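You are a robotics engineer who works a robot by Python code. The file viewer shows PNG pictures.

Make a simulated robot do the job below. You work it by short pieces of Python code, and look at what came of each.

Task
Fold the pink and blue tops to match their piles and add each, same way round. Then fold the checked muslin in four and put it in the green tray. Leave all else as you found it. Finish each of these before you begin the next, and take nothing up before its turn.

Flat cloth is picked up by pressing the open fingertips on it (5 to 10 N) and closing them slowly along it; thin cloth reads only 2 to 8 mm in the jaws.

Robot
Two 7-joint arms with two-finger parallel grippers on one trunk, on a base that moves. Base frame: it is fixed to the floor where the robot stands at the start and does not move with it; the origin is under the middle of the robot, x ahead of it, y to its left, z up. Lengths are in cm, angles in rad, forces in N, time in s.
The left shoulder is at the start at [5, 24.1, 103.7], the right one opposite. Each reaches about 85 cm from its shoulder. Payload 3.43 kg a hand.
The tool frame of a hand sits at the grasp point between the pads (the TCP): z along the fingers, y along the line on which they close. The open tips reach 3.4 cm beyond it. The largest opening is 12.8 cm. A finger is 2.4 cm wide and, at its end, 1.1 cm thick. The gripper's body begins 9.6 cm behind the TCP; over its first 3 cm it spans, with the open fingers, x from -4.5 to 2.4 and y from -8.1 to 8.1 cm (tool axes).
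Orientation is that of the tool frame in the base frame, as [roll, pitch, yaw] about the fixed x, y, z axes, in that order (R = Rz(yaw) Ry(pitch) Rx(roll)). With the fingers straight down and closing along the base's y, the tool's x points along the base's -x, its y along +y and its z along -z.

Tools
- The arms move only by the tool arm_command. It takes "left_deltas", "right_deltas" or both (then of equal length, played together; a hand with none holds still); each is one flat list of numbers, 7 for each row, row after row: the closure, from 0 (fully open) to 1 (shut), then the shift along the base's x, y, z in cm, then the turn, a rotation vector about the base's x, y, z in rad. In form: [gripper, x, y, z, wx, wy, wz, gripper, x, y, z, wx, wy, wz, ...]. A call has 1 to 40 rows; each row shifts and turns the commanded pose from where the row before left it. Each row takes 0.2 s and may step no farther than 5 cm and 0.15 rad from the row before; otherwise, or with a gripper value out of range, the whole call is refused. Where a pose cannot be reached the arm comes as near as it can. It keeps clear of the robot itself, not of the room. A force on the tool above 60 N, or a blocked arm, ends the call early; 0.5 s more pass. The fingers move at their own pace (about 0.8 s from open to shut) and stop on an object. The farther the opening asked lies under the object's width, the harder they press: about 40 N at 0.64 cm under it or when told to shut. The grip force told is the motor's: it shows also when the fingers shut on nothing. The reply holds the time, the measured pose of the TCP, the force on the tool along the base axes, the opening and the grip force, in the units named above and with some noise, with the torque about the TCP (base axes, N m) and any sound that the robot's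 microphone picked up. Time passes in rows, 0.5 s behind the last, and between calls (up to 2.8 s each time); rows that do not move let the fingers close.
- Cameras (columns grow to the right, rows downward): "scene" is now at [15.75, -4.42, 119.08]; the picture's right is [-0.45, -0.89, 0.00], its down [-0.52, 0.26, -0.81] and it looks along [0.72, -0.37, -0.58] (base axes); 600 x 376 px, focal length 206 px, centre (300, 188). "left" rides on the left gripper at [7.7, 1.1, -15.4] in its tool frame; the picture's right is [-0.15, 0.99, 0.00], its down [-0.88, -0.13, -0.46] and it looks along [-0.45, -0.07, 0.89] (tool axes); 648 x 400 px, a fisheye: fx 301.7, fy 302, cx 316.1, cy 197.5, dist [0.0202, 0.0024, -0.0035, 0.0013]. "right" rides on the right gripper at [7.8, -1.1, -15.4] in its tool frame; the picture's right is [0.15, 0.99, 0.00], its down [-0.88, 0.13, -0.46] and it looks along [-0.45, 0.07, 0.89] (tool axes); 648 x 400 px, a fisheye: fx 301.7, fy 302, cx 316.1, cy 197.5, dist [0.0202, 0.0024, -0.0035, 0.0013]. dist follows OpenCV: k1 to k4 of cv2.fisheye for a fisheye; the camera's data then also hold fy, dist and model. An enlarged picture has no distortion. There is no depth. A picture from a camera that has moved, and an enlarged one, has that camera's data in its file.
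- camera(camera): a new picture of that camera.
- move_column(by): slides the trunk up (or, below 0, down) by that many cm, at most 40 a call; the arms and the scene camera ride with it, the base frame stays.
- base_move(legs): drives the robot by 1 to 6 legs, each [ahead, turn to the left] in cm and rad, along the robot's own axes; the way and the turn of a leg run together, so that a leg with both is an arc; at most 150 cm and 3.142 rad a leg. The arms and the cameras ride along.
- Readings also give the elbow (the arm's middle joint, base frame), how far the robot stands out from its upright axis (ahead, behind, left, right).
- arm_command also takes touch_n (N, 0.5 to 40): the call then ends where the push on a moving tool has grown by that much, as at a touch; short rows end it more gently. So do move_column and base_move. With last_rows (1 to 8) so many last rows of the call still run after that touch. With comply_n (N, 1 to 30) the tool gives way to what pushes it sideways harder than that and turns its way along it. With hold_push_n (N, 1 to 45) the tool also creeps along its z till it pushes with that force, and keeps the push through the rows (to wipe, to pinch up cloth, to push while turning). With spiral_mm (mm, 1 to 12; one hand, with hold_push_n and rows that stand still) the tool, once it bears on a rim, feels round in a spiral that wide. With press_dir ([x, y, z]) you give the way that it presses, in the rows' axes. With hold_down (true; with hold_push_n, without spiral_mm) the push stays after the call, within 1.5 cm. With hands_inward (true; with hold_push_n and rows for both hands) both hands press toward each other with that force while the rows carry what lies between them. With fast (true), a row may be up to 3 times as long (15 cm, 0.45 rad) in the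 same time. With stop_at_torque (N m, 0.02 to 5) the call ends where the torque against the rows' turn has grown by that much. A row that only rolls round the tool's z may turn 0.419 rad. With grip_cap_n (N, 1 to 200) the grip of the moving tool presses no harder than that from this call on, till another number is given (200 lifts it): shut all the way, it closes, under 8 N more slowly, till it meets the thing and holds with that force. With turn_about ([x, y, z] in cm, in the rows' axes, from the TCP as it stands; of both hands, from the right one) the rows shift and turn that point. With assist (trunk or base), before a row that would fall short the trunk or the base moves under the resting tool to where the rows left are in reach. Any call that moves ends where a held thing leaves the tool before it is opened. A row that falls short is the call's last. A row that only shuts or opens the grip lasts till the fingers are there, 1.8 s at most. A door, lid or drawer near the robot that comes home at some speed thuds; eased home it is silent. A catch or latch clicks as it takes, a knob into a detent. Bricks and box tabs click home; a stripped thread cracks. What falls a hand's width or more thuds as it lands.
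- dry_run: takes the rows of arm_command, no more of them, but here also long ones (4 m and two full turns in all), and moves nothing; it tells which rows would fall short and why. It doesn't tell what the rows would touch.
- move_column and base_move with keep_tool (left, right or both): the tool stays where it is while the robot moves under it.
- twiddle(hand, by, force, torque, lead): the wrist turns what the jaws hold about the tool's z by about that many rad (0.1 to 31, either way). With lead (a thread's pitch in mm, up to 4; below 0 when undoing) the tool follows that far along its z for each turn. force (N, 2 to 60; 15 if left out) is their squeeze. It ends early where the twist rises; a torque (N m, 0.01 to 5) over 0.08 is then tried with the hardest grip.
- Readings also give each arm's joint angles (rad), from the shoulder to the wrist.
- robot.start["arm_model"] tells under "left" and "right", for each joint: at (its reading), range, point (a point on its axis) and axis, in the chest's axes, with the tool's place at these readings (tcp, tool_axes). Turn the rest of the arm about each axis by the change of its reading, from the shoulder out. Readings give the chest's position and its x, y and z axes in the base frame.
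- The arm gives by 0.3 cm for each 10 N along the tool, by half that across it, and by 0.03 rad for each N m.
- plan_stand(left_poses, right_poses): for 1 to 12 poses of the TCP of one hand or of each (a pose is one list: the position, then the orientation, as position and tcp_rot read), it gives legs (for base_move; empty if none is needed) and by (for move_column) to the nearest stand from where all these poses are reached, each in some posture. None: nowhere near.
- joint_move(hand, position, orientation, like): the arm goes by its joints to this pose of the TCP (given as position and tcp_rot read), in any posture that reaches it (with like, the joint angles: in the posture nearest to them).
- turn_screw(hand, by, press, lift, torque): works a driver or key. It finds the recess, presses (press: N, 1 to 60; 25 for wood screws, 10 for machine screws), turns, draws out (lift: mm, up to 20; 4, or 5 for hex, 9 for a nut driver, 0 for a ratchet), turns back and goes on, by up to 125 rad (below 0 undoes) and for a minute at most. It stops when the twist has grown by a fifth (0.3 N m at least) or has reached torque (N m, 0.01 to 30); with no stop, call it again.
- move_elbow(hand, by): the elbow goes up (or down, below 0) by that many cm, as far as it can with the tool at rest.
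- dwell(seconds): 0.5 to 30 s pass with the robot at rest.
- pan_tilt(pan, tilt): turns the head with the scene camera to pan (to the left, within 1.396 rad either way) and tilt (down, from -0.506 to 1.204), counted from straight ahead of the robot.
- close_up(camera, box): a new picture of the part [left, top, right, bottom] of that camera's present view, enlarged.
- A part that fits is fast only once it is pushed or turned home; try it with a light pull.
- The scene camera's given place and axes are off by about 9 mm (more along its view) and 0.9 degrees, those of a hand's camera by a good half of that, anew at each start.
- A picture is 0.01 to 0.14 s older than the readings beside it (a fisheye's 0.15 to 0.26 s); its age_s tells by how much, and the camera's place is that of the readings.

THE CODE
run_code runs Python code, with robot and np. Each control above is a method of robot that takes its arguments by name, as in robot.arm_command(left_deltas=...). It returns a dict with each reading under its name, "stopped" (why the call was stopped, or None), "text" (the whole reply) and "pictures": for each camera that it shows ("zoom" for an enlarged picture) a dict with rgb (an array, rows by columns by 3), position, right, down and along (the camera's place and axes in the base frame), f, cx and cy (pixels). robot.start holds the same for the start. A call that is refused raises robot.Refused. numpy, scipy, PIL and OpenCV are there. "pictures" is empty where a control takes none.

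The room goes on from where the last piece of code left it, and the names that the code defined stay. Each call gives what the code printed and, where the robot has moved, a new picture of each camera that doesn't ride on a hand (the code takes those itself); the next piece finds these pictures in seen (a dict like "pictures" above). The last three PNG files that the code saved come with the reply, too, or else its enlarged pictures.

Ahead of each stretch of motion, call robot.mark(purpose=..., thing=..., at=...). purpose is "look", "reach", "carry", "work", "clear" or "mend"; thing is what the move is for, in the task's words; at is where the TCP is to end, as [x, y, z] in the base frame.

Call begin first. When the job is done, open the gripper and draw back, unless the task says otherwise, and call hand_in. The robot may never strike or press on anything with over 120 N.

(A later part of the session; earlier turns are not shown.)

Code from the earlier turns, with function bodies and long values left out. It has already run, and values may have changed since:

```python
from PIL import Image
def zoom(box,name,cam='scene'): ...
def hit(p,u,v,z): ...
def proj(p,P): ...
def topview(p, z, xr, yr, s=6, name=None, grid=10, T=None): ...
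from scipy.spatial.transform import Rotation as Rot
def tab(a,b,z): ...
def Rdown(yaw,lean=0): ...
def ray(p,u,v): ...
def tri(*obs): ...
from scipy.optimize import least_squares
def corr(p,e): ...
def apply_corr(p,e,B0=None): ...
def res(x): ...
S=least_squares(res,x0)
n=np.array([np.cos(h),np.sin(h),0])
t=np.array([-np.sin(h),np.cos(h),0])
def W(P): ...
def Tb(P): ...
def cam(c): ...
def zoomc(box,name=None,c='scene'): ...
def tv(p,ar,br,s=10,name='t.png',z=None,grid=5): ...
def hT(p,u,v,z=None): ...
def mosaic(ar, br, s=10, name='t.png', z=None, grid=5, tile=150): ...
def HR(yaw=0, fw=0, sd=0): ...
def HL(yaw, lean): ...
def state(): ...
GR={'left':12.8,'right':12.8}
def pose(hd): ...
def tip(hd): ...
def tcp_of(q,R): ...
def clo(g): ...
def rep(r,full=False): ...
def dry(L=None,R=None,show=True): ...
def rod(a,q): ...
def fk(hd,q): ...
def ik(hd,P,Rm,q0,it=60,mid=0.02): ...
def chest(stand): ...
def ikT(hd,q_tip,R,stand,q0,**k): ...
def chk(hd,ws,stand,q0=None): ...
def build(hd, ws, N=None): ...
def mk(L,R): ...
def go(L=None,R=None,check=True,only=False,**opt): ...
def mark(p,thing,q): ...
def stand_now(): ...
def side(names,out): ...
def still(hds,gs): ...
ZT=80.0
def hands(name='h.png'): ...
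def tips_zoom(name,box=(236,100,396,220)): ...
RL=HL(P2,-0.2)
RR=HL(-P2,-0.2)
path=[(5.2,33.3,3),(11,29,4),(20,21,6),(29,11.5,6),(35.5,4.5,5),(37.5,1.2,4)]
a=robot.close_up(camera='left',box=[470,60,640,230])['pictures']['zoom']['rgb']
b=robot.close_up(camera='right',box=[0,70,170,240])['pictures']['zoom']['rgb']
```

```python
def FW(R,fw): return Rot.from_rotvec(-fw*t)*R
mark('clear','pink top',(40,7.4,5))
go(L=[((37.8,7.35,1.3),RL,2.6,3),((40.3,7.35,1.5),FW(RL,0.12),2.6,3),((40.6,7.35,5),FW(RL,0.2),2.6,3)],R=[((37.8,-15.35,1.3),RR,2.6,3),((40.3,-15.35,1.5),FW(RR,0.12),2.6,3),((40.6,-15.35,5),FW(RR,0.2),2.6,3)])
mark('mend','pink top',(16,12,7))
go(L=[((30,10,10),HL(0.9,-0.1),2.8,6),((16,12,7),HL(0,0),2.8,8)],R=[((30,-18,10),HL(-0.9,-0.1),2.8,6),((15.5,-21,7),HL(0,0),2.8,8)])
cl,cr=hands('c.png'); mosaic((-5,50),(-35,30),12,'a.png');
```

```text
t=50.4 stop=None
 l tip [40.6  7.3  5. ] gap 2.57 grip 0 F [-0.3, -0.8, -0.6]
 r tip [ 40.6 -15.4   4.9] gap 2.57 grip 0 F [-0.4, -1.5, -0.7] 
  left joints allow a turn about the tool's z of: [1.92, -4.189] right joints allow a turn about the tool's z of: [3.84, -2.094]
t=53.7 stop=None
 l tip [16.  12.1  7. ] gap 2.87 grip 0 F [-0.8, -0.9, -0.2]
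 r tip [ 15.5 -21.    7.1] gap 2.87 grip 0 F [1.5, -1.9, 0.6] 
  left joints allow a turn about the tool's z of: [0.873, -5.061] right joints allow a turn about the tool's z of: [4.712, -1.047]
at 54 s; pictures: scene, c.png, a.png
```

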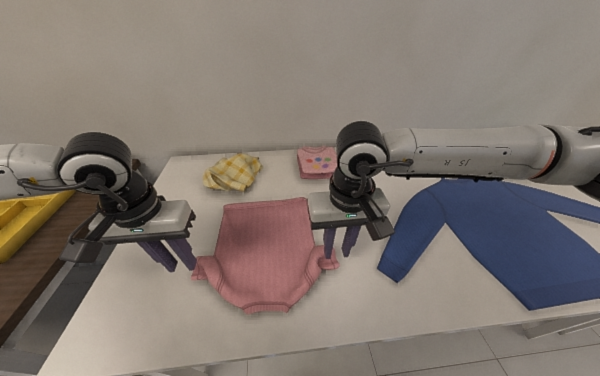

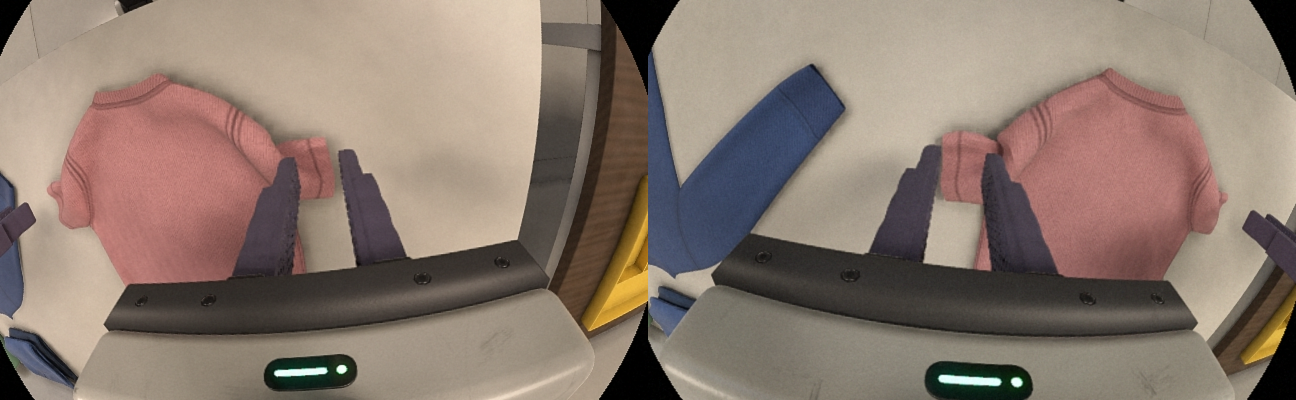

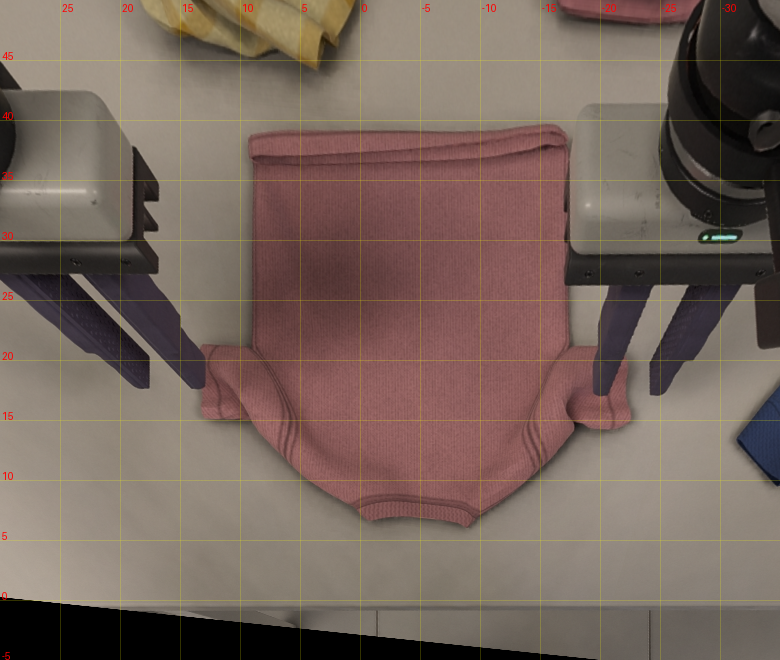

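```python
zoomc([215,180,315,243],'a.png')
a=zoomc([216,70,416,240],'l.png','left'); b=zoomc([216,70,416,240],'r.png','right')
tv(a,(8,25),(2,19),35,'l.png',z=ZT+0.3,grid=1); tv(b,(8,25),(-28,-11),35,'r.png',z=ZT+0.3,grid=1); side(['l.png','r.png'],'b.png')
import os; os.remove('l.png'); os.remove('r.png')
Image.fromarray(np.hstack([a['rgb'],b['rgb']])).save('c.png')
```

```text
at 54 s; pictures: a.png, b.png, c.png
```

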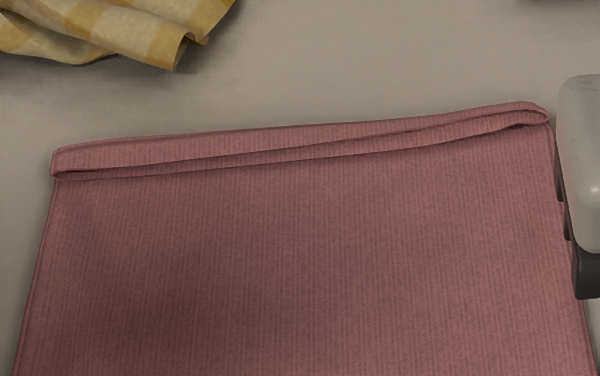

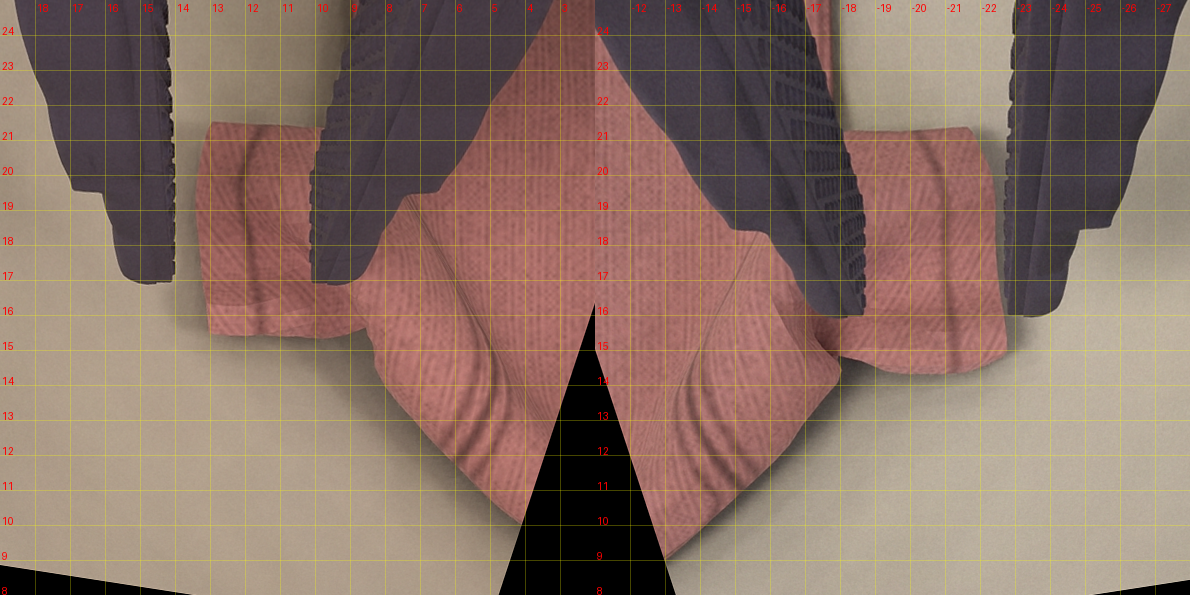

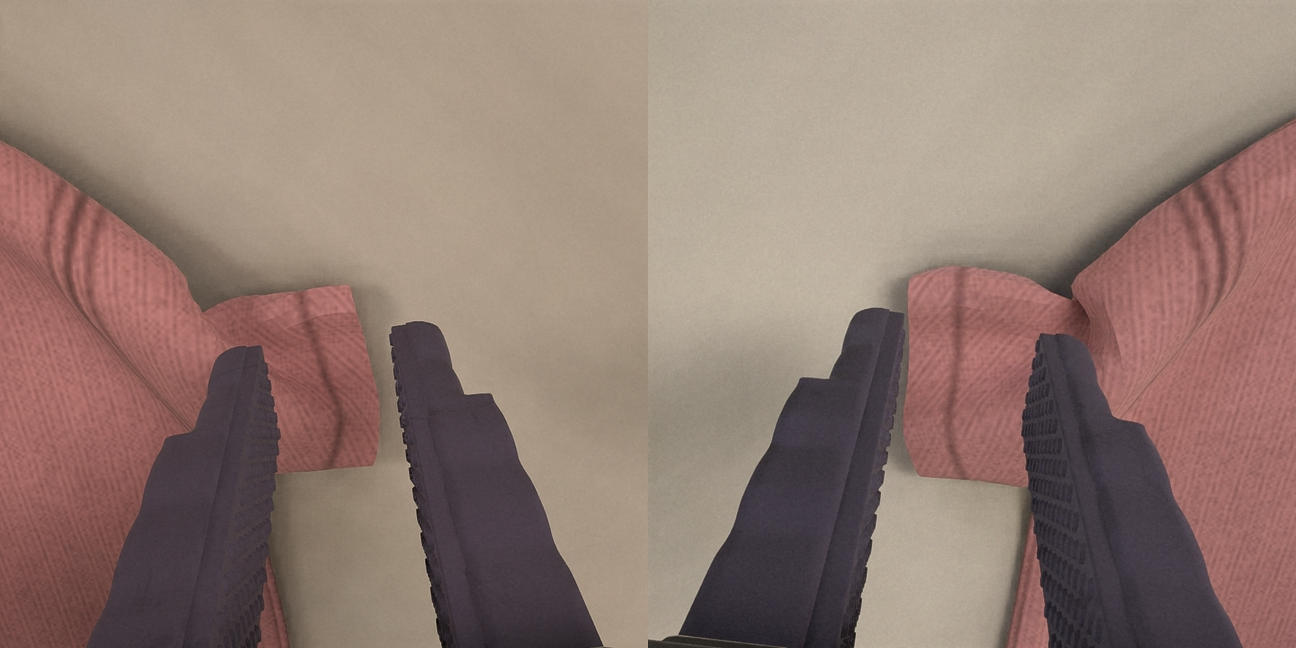

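```python
def pinch(hds,g0,f=7,steps=3):
    gs=[g0]*4+list(np.linspace(g0,0,steps+1)[1:])+[0]
    r=robot.arm_command(**still(hds,gs),hold_push_n=f,press_dir=[0,0,-1])
    for hd in hds: GR[hd]=0
    return rep(r)
mark('mend','pink top',(16.4,12,0))
go(L=[((16.4,12.1,0.6),HL(0,0),2.9,6)],R=[((15.7,-21.4,0.6),HL(0,0),2.9,6)])
pinch(['left','right'],2.9)
tips_zoom('b.png',(216,70,416,240))
```

```text
t=55.4 stop=None
 l tip [16.4 12.1  0.6] gap 2.87 grip 0 F [-1.1, -1.8, 1.4]
 r tip [ 15.7 -21.4   0.6] gap 2.87 grip 0 F [0.9, -2.2, 1.3] 
  left joints allow a turn about the tool's z of: [1.047, -4.887] right joints allow a turn about the tool's z of: [4.887, -1.222]
t=67.6 stop=None
 l tip [16.5 12.   0.2] gap 0.26 grip 14 F [-0.1, -1.5, 7.2]
 r tip [ 15.7 -21.3   0.2] gap 0.26 grip 20 F [-1.8, -2.5, 9.1] 
  left joints allow a turn about the tool's z of: [1.047, -4.887] right joints allow a turn about the tool's z of: [4.887, -1.222]
at 68 s; pictures: scene, b.png
```

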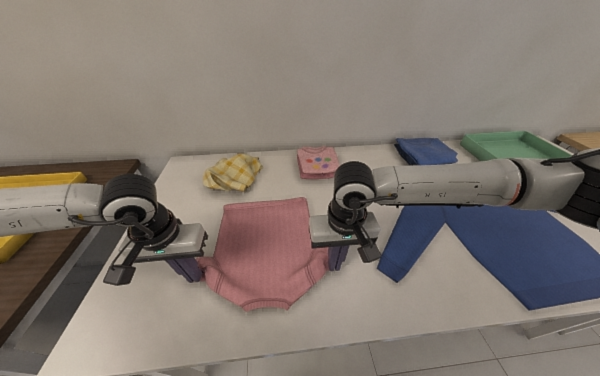

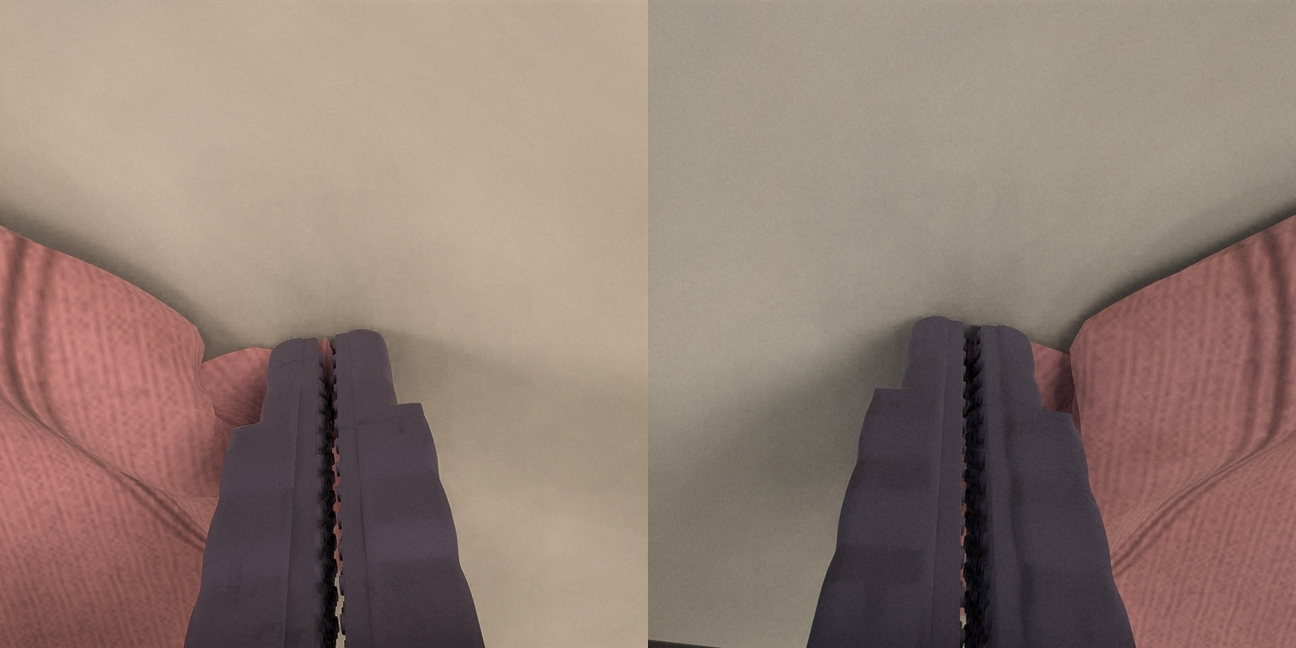

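```python
import time; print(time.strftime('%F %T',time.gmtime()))
mark('mend','pink top',(14,15.3,1.5))
R0=HL(0,0)
go(L=[((16.2,12.6,1.5),R0,0,3),((14,15.3,1.5),R0,0,7)],R=[((15.5,-21.6,1.5),R0,0,3),((13.8,-23.9,1.5),R0,0,7)])
cl,cr=hands('c.png'); mosaic((-5,50),(-35,30),12,'a.png');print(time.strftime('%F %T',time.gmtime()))
```

```text
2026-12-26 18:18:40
t=70.2 stop=None
 l tip [13.9 15.3  1.2] gap 0.26 grip 14 F [0.2, -2.4, 0.2]
 r tip [ 13.8 -23.9   1.2] gap 0.26 grip 21 F [0.3, 0.1, 0.6] 
  left joints allow a turn about the tool's z of: [0.873, -5.061] right joints allow a turn about the tool's z of: [4.887, -1.222]
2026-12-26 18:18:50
at 70 s; pictures: scene, c.png, a.png
```

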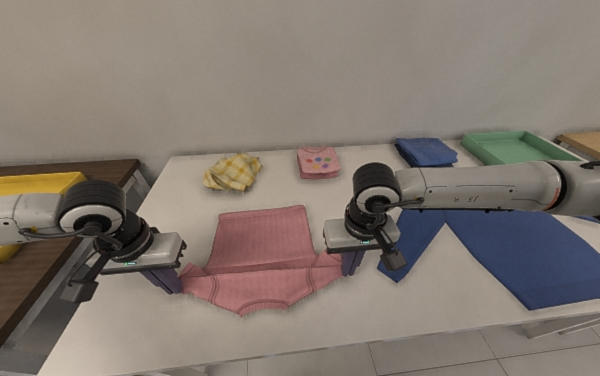

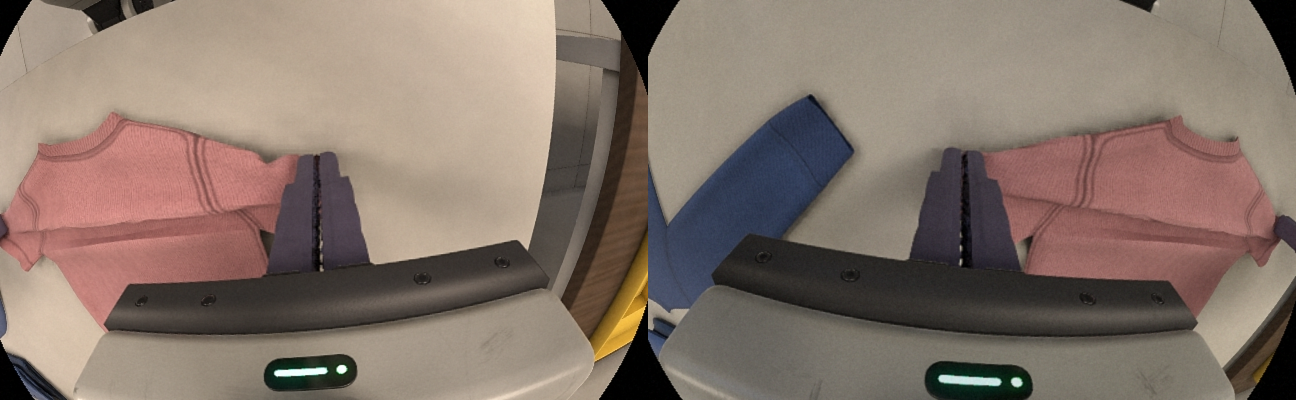

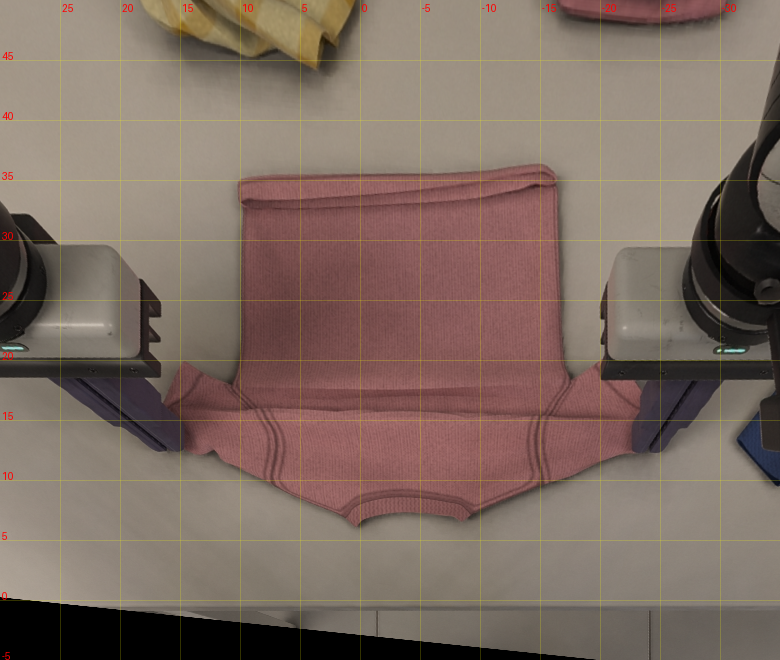

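```python
mark('mend','pink top',(10,14.8,0.5))
go(L=[((13.4,14.8,0.6),R0,0,3),((10,14.8,0.5),R0,0,7)],R=[((13.3,-23.4,0.6),R0,0,3),((9.9,-23.4,0.5),R0,0,7)])
cl,cr=hands('c.png'); mosaic((-5,50),(-35,30),12,'a.png');
```

```text
t=72.7 stop=None
 l tip [10.  14.8  0.5] gap 0.26 grip 14 F [0.2, -0.3, 0.9]
 r tip [  9.9 -23.5   0.5] gap 0.26 grip 21 F [1.5, -0.7, -0.9] 
  left joints allow a turn about the tool's z of: [1.047, -4.887] right joints allow a turn about the tool's z of: [4.712, -1.222]
at 73 s; pictures: scene, c.png, a.png
```

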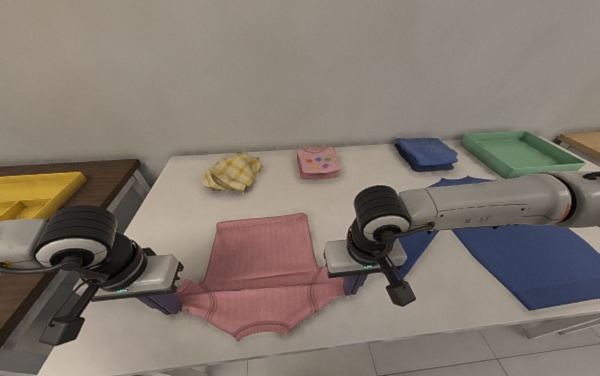

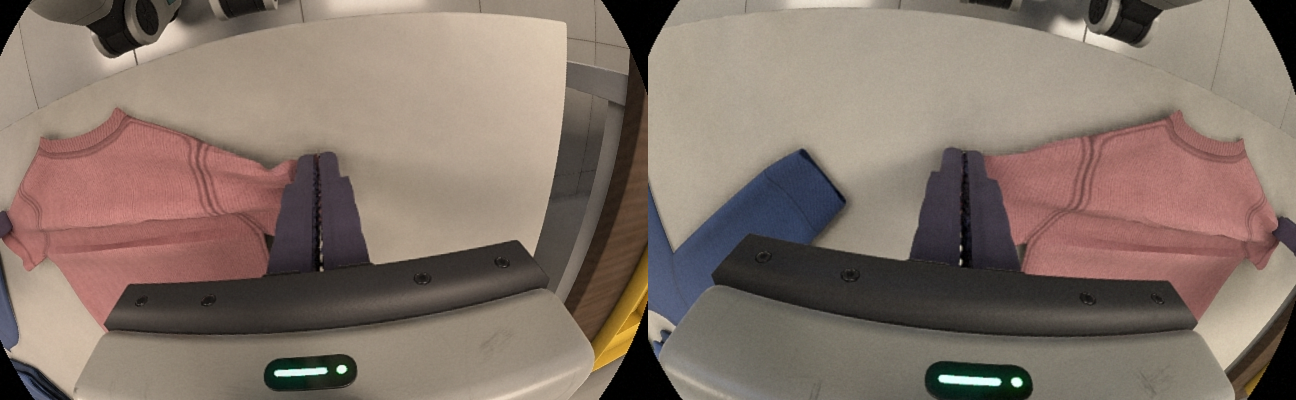

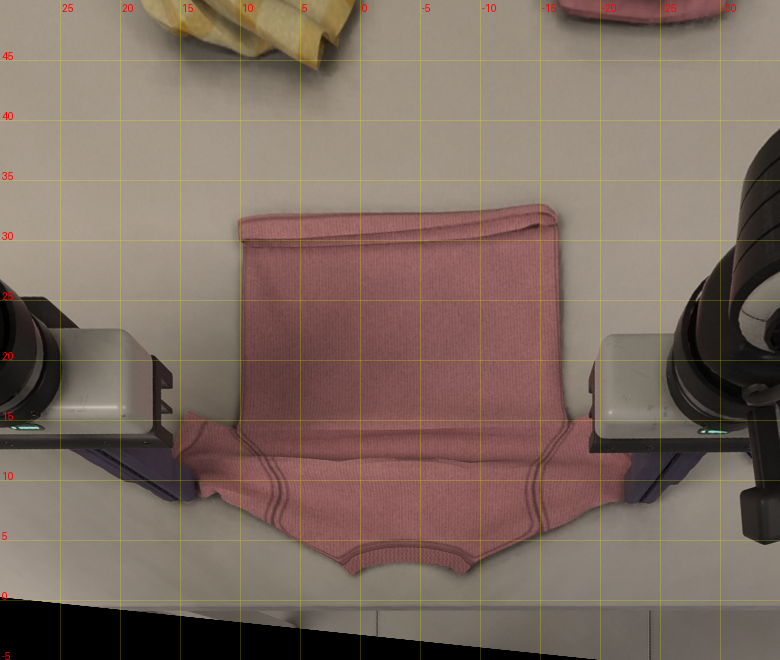

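```python
mark('mend','pink top',(7.5,-4,0))
go(L=[((10,15.3,0.5),R0,3,3),((10.5,16,6),R0,4,4),((20,14,10),HL(1.2,0),9,9),((25,4,8),HL(2.5,0),12.8,10),((24.5,-3.2,3),HL(np.pi,0),12.8,6)],
   R=[((9.9,-23.9,0.5),R0,3,3),((9.9,-24.5,6),R0,4,4),((8,-14,7),R0,10,9),((7.5,-4,4),R0,12.8,10),((7.5,-4,0.7),R0,12.8,6)],only=True)
```

```text
DRY: every row is in reach
at 73 s; pictures: scene
```

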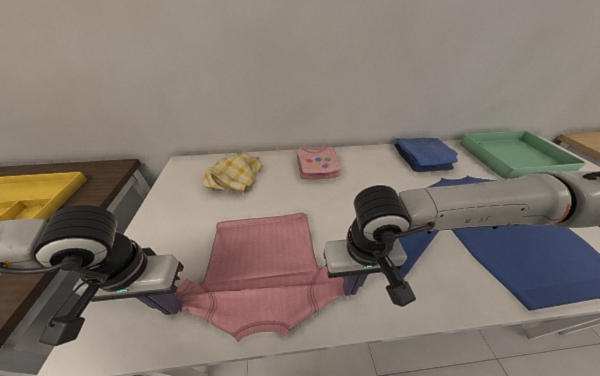

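```python
mark('mend','pink top',(7.5,-4,0))
go(L=[((10,15.3,0.5),R0,3,3),((10.5,16,6),R0,4,4),((20,14,10),HL(1.2,0),9,9),((25,4,8),HL(2.5,0),12.8,10),((24.5,-3.2,1.2),HL(np.pi,0),12.8,6)],
   R=[((9.9,-23.9,0.5),R0,3,3),((9.9,-24.5,6),R0,4,4),((8,-14,7),R0,10,9),((7.5,-4,4),R0,12.8,10),((7.5,-4,0.6),R0,12.8,6)])
rep(robot.arm_command(**still(['right'],[12.8]*5),hold_push_n=13,press_dir=[0,0,-1],hold_down=True))
cl,cr=hands('c.png'); mosaic((-5,50),(-35,30),12,'a.png');
```

```text
t=79.6 stop=None
 l tip [24.4 -3.2  1.2] gap 12.80 grip 0 F [-0.7, -0.7, -0.1]
 r tip [ 7.4 -4.   0.6] gap 12.57 grip 0 F [0.6, -1.6, -0.1] 
  left joints allow a turn about the tool's z of: [4.014, -2.094] right joints allow a turn about the tool's z of: [4.538, -1.571]
t=80.9 stop=None
 l tip [24.5 -3.2  1.2] gap 12.80 grip 0 F [-0.7, -0.9, -0.4]
 r tip [ 7.5 -4.   0.2] gap 12.57 grip 0 F [0.1, -3.9, 12.9] 
  right joints allow a turn about the tool's z of: [4.538, -1.571]
at 81 s; pictures: scene, c.png, a.png
```

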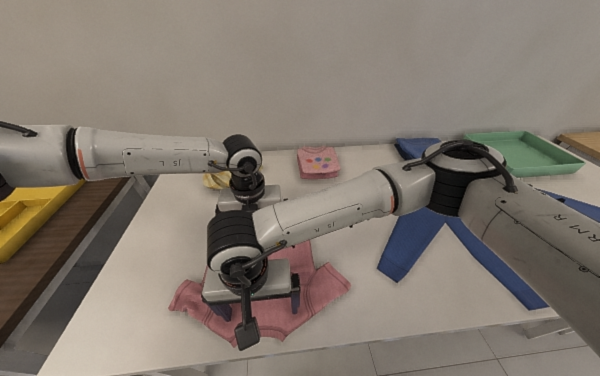

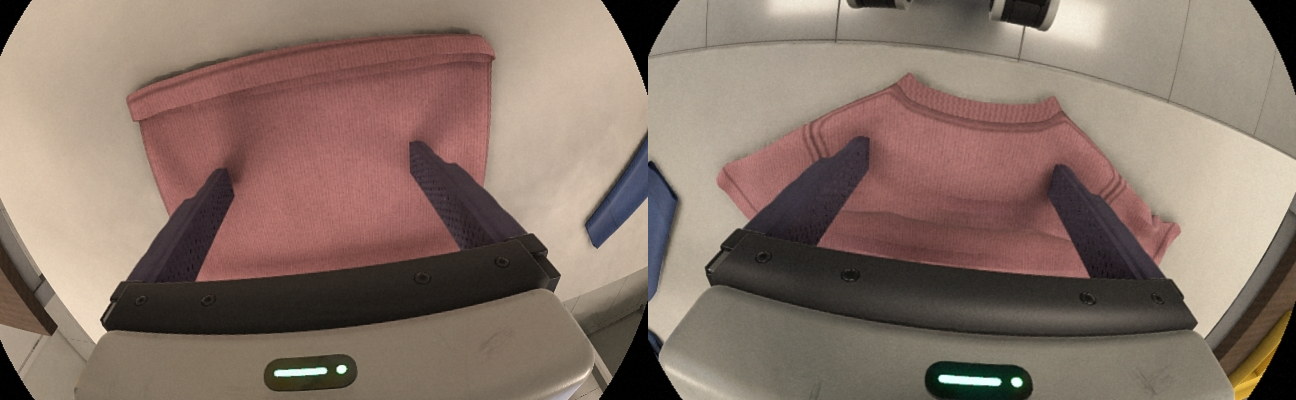

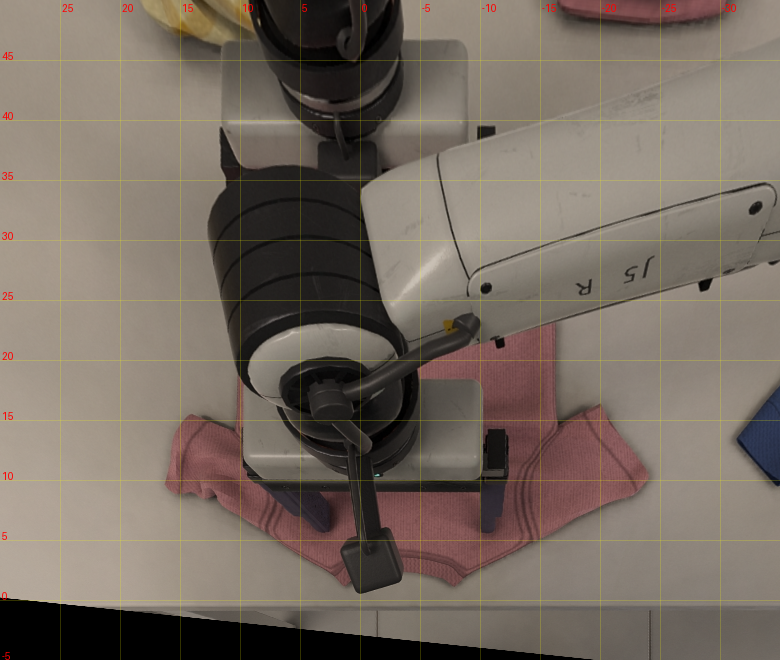

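```python
mark('mend','pink top',(30,-3.2,0))
RP=HL(np.pi,0)
go(L=[((24.5,-3.2,0.45),RP,12.8,2)])
z0=tip('left')[2]
go(L=[((24.5,-3.2,z0),RP,12.8,2),((30,-3.2,z0+0.05),FW(RP,0.1),12.8,9)],hold_push_n=3,press_dir=[0,0,-1])
cl,cr=hands('c.png'); tv(cl,(15,45),(-22,16),20,'a.png');
```

```text
t=81.6 stop=None
 l tip [24.5 -3.2  0.4] gap 12.80 grip 0 F [-0.6, -0.4, -0.2]
 r tip [ 7.5 -4.   0.2] gap 12.57 grip 0 F [0.1, -3.7, 12.4] 
  left joints allow a turn about the tool's z of: [4.014, -2.094]
t=84.3 stop=None
 l tip [29.8 -3.2  0.3] gap 12.80 grip 0 F [-4.6, -1.1, 3.9]
 r tip [ 7.6 -3.9  0.2] gap 12.57 grip 0 F [1.2, -2.7, 11.9] 
  left joints allow a turn about the tool's z of: [4.014, -1.92]
at 84 s; pictures: scene, c.png, a.png
```

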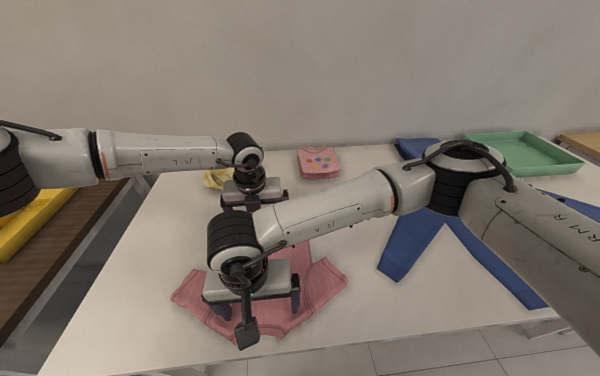

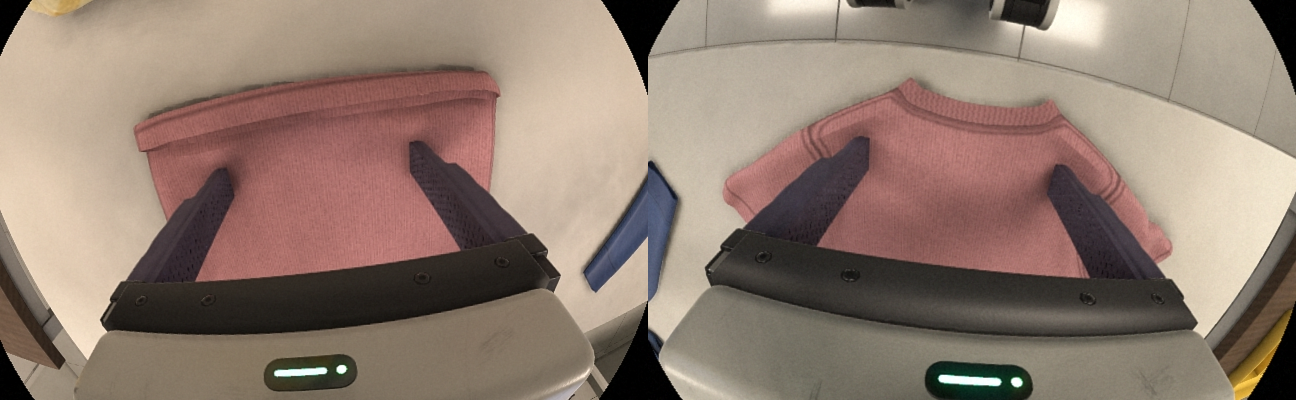

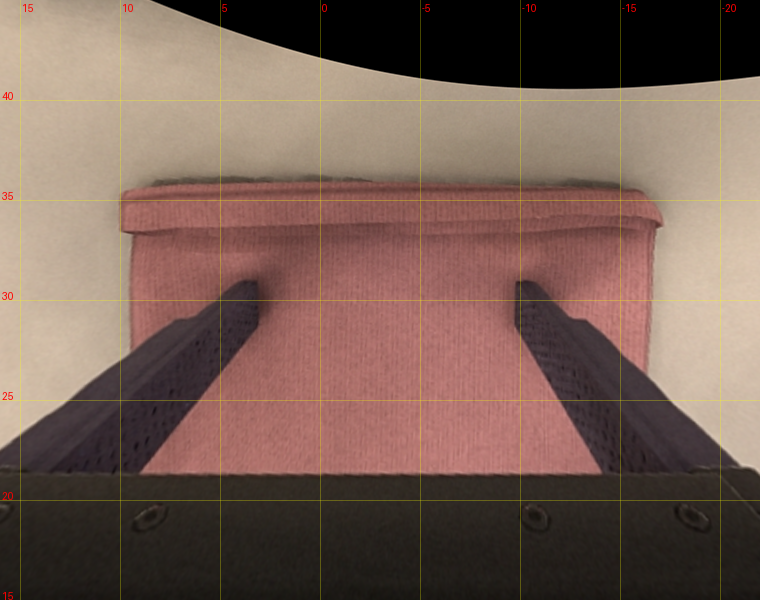

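```python
mark('mend','pink top',(39.5,-3.2,0))
z0=tip('left')[2]
go(L=[((35,-3.2,z0+0.12),FW(RP,0.22),12.8,8),((39.5,-3.2,z0+0.22),FW(RP,0.32),12.8,8)],hold_push_n=2.5,press_dir=[0,0,-1])
cl,cr=hands('c.png'); tv(cl,(20,50),(-22,16),20,'a.png');
```

```text
t=88.0 stop=None
 l tip [39.6 -3.2  0.6] gap 12.80 grip 0 F [-2.7, -0.3, 3.2]
 r tip [ 7.6 -3.9  0.2] gap 12.57 grip 0 F [2.0, -3.2, 11.2] 
  left joints allow a turn about the tool's z of: [4.014, -1.92]
at 88 s; pictures: scene, c.png, a.png
```

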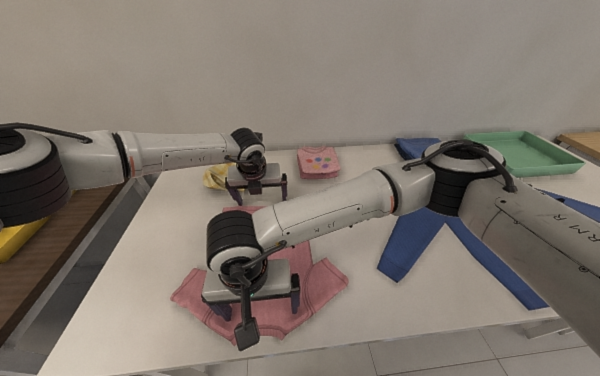

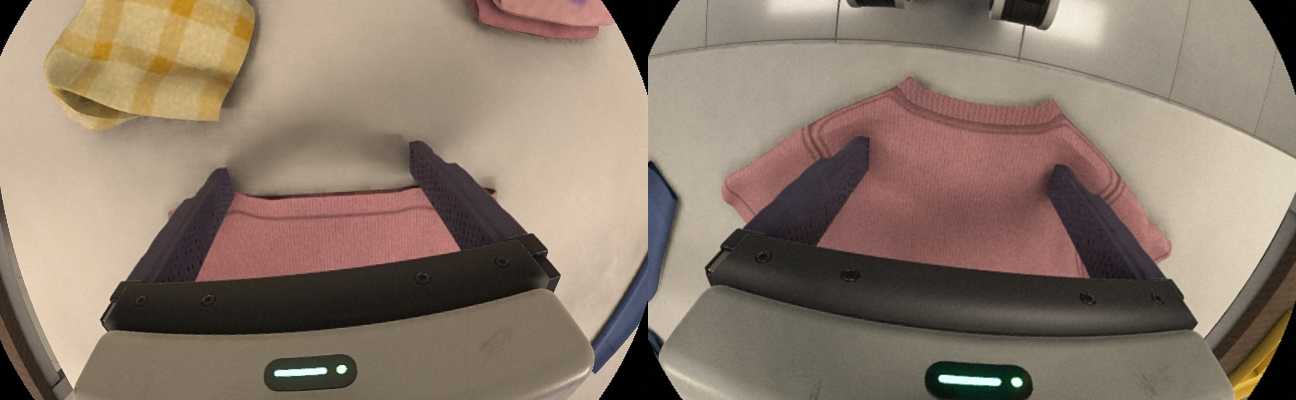

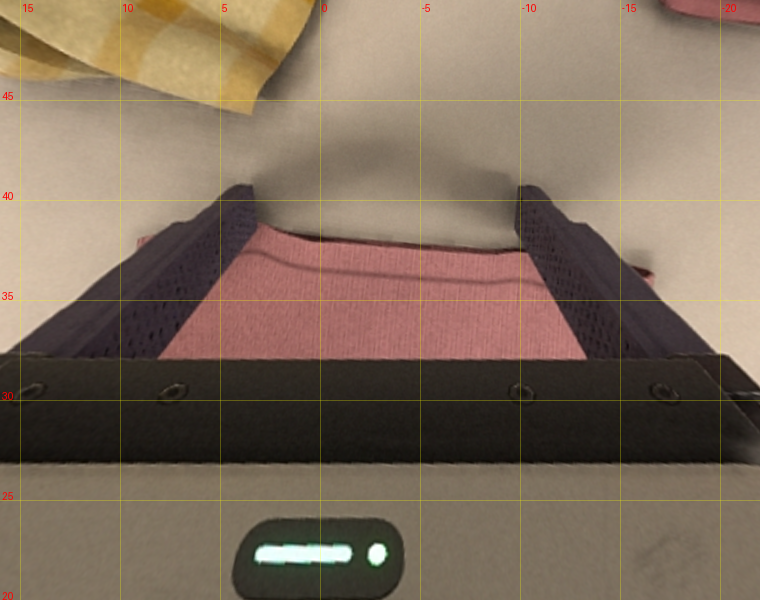

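```python
mark('reach','pink top',(11,-22,5))
go(L=[((40,-3.4,4),FW(RP,0.35),11,3),((37,-10,7),FW(RP,0.4),5,4),((35,-15.5,5),FW(RP,0.4),2.6,5)],
   R=[((7.6,-4.2,4),R0,11,3),((9,-14,7),R0,5,4),((11,-22,5),R0,2.6,5)])
cl,cr=hands('c.png'); mosaic((-5,50),(-35,30),12,'a.png');
tv(cl,(22,42),(-25,12),20,'l.png',grid=2); tv(cr,(0,20),(-28,0),20,'r.png',grid=2); side(['l.png','r.png'],'b.png'); os.remove('l.png'); os.remove('r.png')
```

```text
t=91.0 stop=None
 l tip [ 35.1 -15.5   5. ] gap 2.57 grip 0 F [0.0, -0.6, 0.5]
 r tip [ 10.9 -22.    4.4] gap 2.54 grip 0 F [0.3, -0.3, 0.8] 
  left joints allow a turn about the tool's z of: [4.189, -1.745] right joints allow a turn about the tool's z of: [4.712, -1.222]
at 91 s; pictures: scene, c.png, a.png, b.png
```

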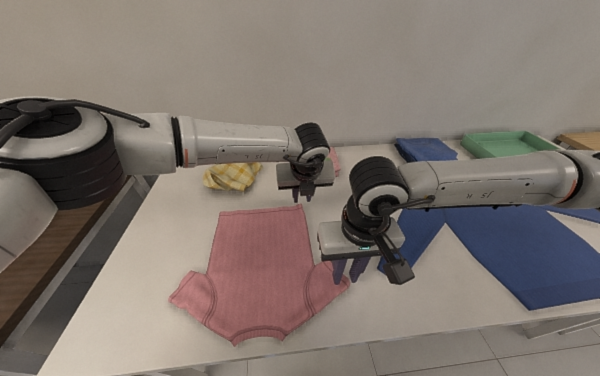

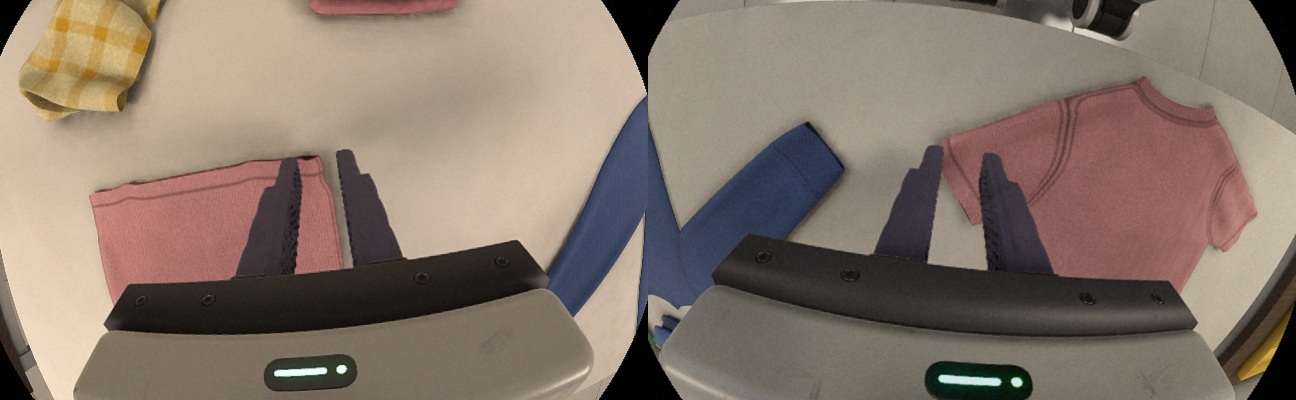

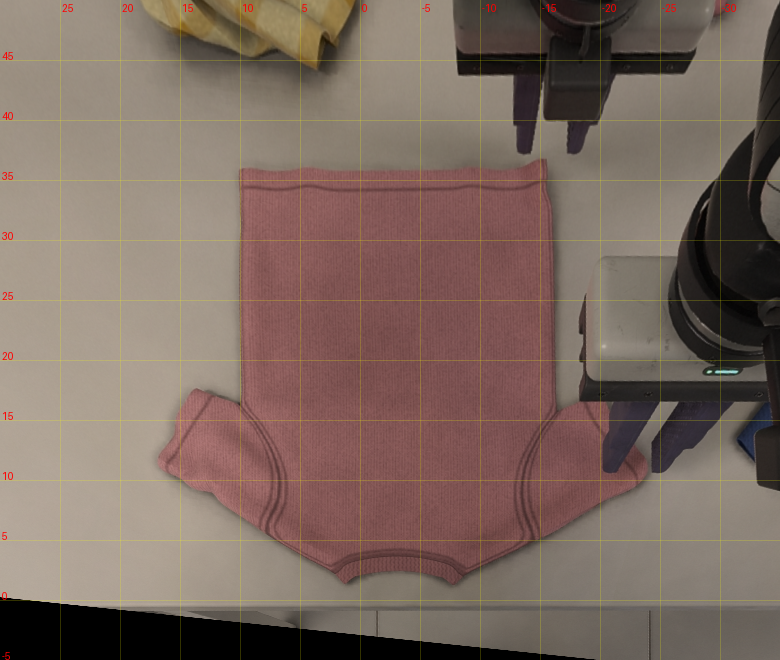

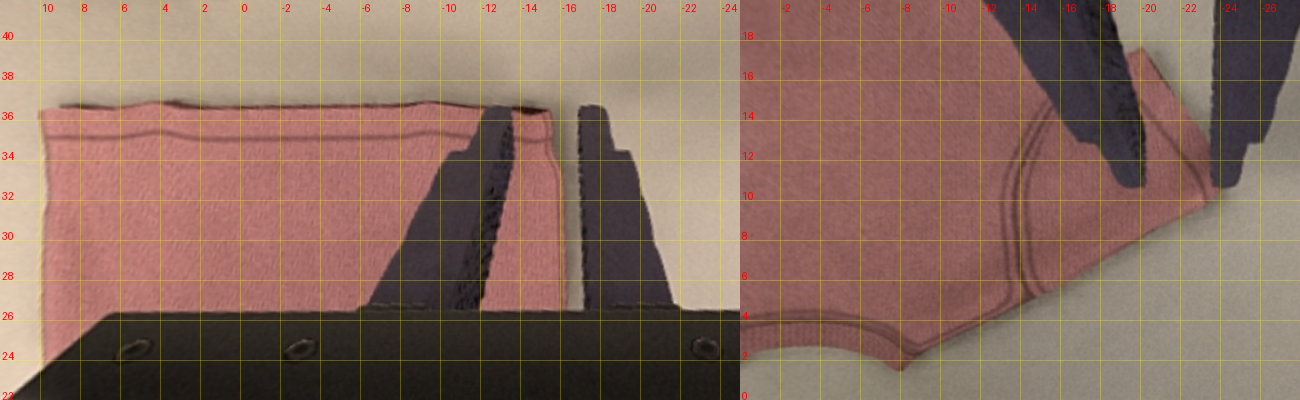

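```python
def res2(x):
    return np.concatenate([res(x),[(x[18]-80.15)/0.03]])
S=least_squares(res2,S.x); x=S.x; print(x[:6],x[6:12],x[12:18],x[18:22],np.sqrt(np.mean(S.fun**2)))
CE={'scene':x[:6].copy(),'left':x[6:12].copy(),'right':x[12:18].copy()}
def SD(R,sd): return Rot.from_rotvec(sd*n)*R   # sd>0: fingers point to the left
RF=FW(RP,0.25)
dry([((34.6,-15,0.5),RF),((34.6,-11.5,4),RF),((34.6,-8.3,1.6),SD(RF,-0.55))])
mark('reach','pink top',(11.4,-22.3,0))
go(L=[((34.6,-15.0,0.7),RF,2.4,5)],R=[((11.4,-22.3,0.5),R0,2.6,5)])
def pinch(gs,f=7):
    kw={hd+'_deltas':[float(v) for g in [g0]*3+[g0/2,0] for v in [clo(g),0,0,0,0,0,0]] for hd,g0 in gs.items()}
    r=robot.arm_command(**kw,hold_push_n=f,press_dir=[0,0,-1])
    for hd in gs: GR[hd]=0
    return rep(r)
mark('work','pink top',(11.4,-22.3,0))
pinch({'left':2.4,'right':2.6})
tips_zoom('b.png',(216,70,416,240)); mosaic((-5,50),(-35,30),12,'a.png');
```

```text
[ 1.003  0.735  0.906 -0.     0.004  0.004] [-0.114  0.154 -0.573 -0.005 -0.003 -0.   ] [ 0.322  0.265 -0.072 -0.001  0.002 -0.001] [80.145 -0.066 -0.033  0.003] 0.6287171733683411
every row is in reach
t=92.3 stop=None
 l tip [ 34.5 -15.    0.6] gap 2.57 grip 0 F [-0.1, -0.6, 0.5]
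 r tip [ 11.4 -22.3   0.5] gap 2.54 grip 0 F [0.4, -1.8, 0.9] 
  left joints allow a turn about the tool's z of: [4.014, -1.92] right joints allow a turn about the tool's z of: [4.887, -1.222]
t=99.3 stop=None
 l tip [ 34.7 -15.    0.5] gap 0.36 grip 4 F [-0.3, 0.5, 6.2]
 r tip [ 11.5 -22.2   0.3] gap 0.33 grip 5 F [-1.2, -4.1, 8.5] 
  left joints allow a turn about the tool's z of: [4.014, -1.92] right joints allow a turn about the tool's z of: [4.887, -1.222]
at 99 s; pictures: scene, b.png, a.png
```

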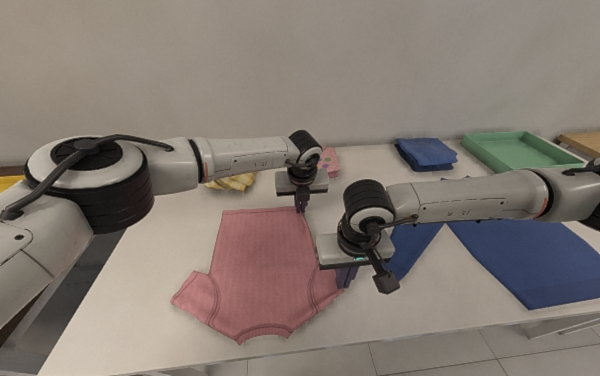

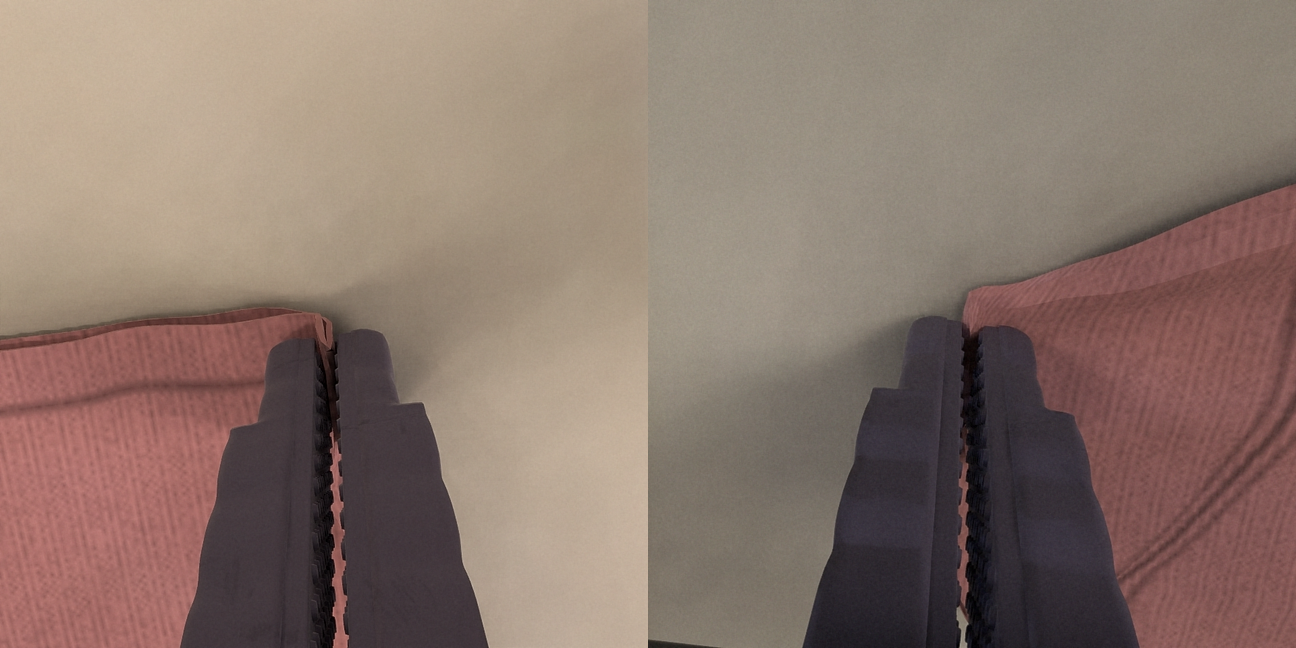

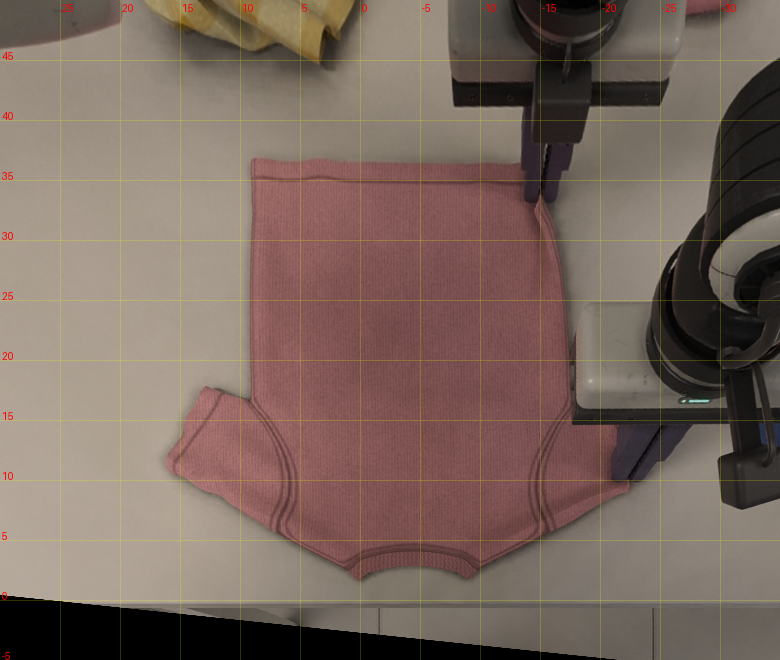

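```python
def arc(p0,axis_b,Rb,lean,zend,ths=(30,60,90,120,145,165),rows=(3,3,3,3,3,3),k=1.0,da=0,bend=None):
    d=p0[1]-axis_b; ws=[]
    for th,m in zip(ths,rows):
        u=th/ths[-1]; tr=np.radians(th)
        z_=0.5+k*abs(d)*np.sin(tr)+(zend-0.5-k*abs(d)*np.sin(np.radians(ths[-1])))*u**2
        b_=axis_b+d*np.cos(tr)
        l=lean*np.clip((th-50)/(ths[-1]-50),0,1)*np.sign(d)
        ws.append(((p0[0]+da*u,b_,z_),SD(Rb,l),0,m))
    return ws
Lw=arc(tip('left'),-11.5,RF,0.6,2.0); Rw=arc(tip('right'),-11.5,R0,0.25,2.3,k=0.9)
for w in Lw+Rw: print(np.round(w[0],1))
mark('work','pink top',Rw[-1][0])
go(L=Lw,R=Rw)
hands('c.png'); mosaic((-5,50),(-35,30),12,'a.png');
```

```text
[ 34.7 -14.5   2.2]
[ 34.7 -13.2   3.6]
[ 34.7 -11.5   4.1]
[34.7 -9.8  3.8]
[34.7 -8.7  2.9]
[34.7 -8.2  2. ]
[ 11.5 -20.8   5.3]
[ 11.5 -16.9   8.8]
[ 11.5 -11.5   9.9]
[11.5 -6.1  8.5]
[11.5 -2.7  5.5]
[11.5 -1.1  2.3]
t=103.4 stop=None
 l tip [34.6 -8.2  1.6] gap 0.23 grip 40 F [-0.8, -1.2, 0.4]
 r tip [11.4 -1.2  2. ] gap 0.20 grip 40 F [1.9, -0.2, 1.3] 
  left joints allow a turn about the tool's z of: [3.84, -2.094] right joints allow a turn about the tool's z of: [4.538, -1.396]
at 103 s; pictures: scene, c.png, a.png
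```

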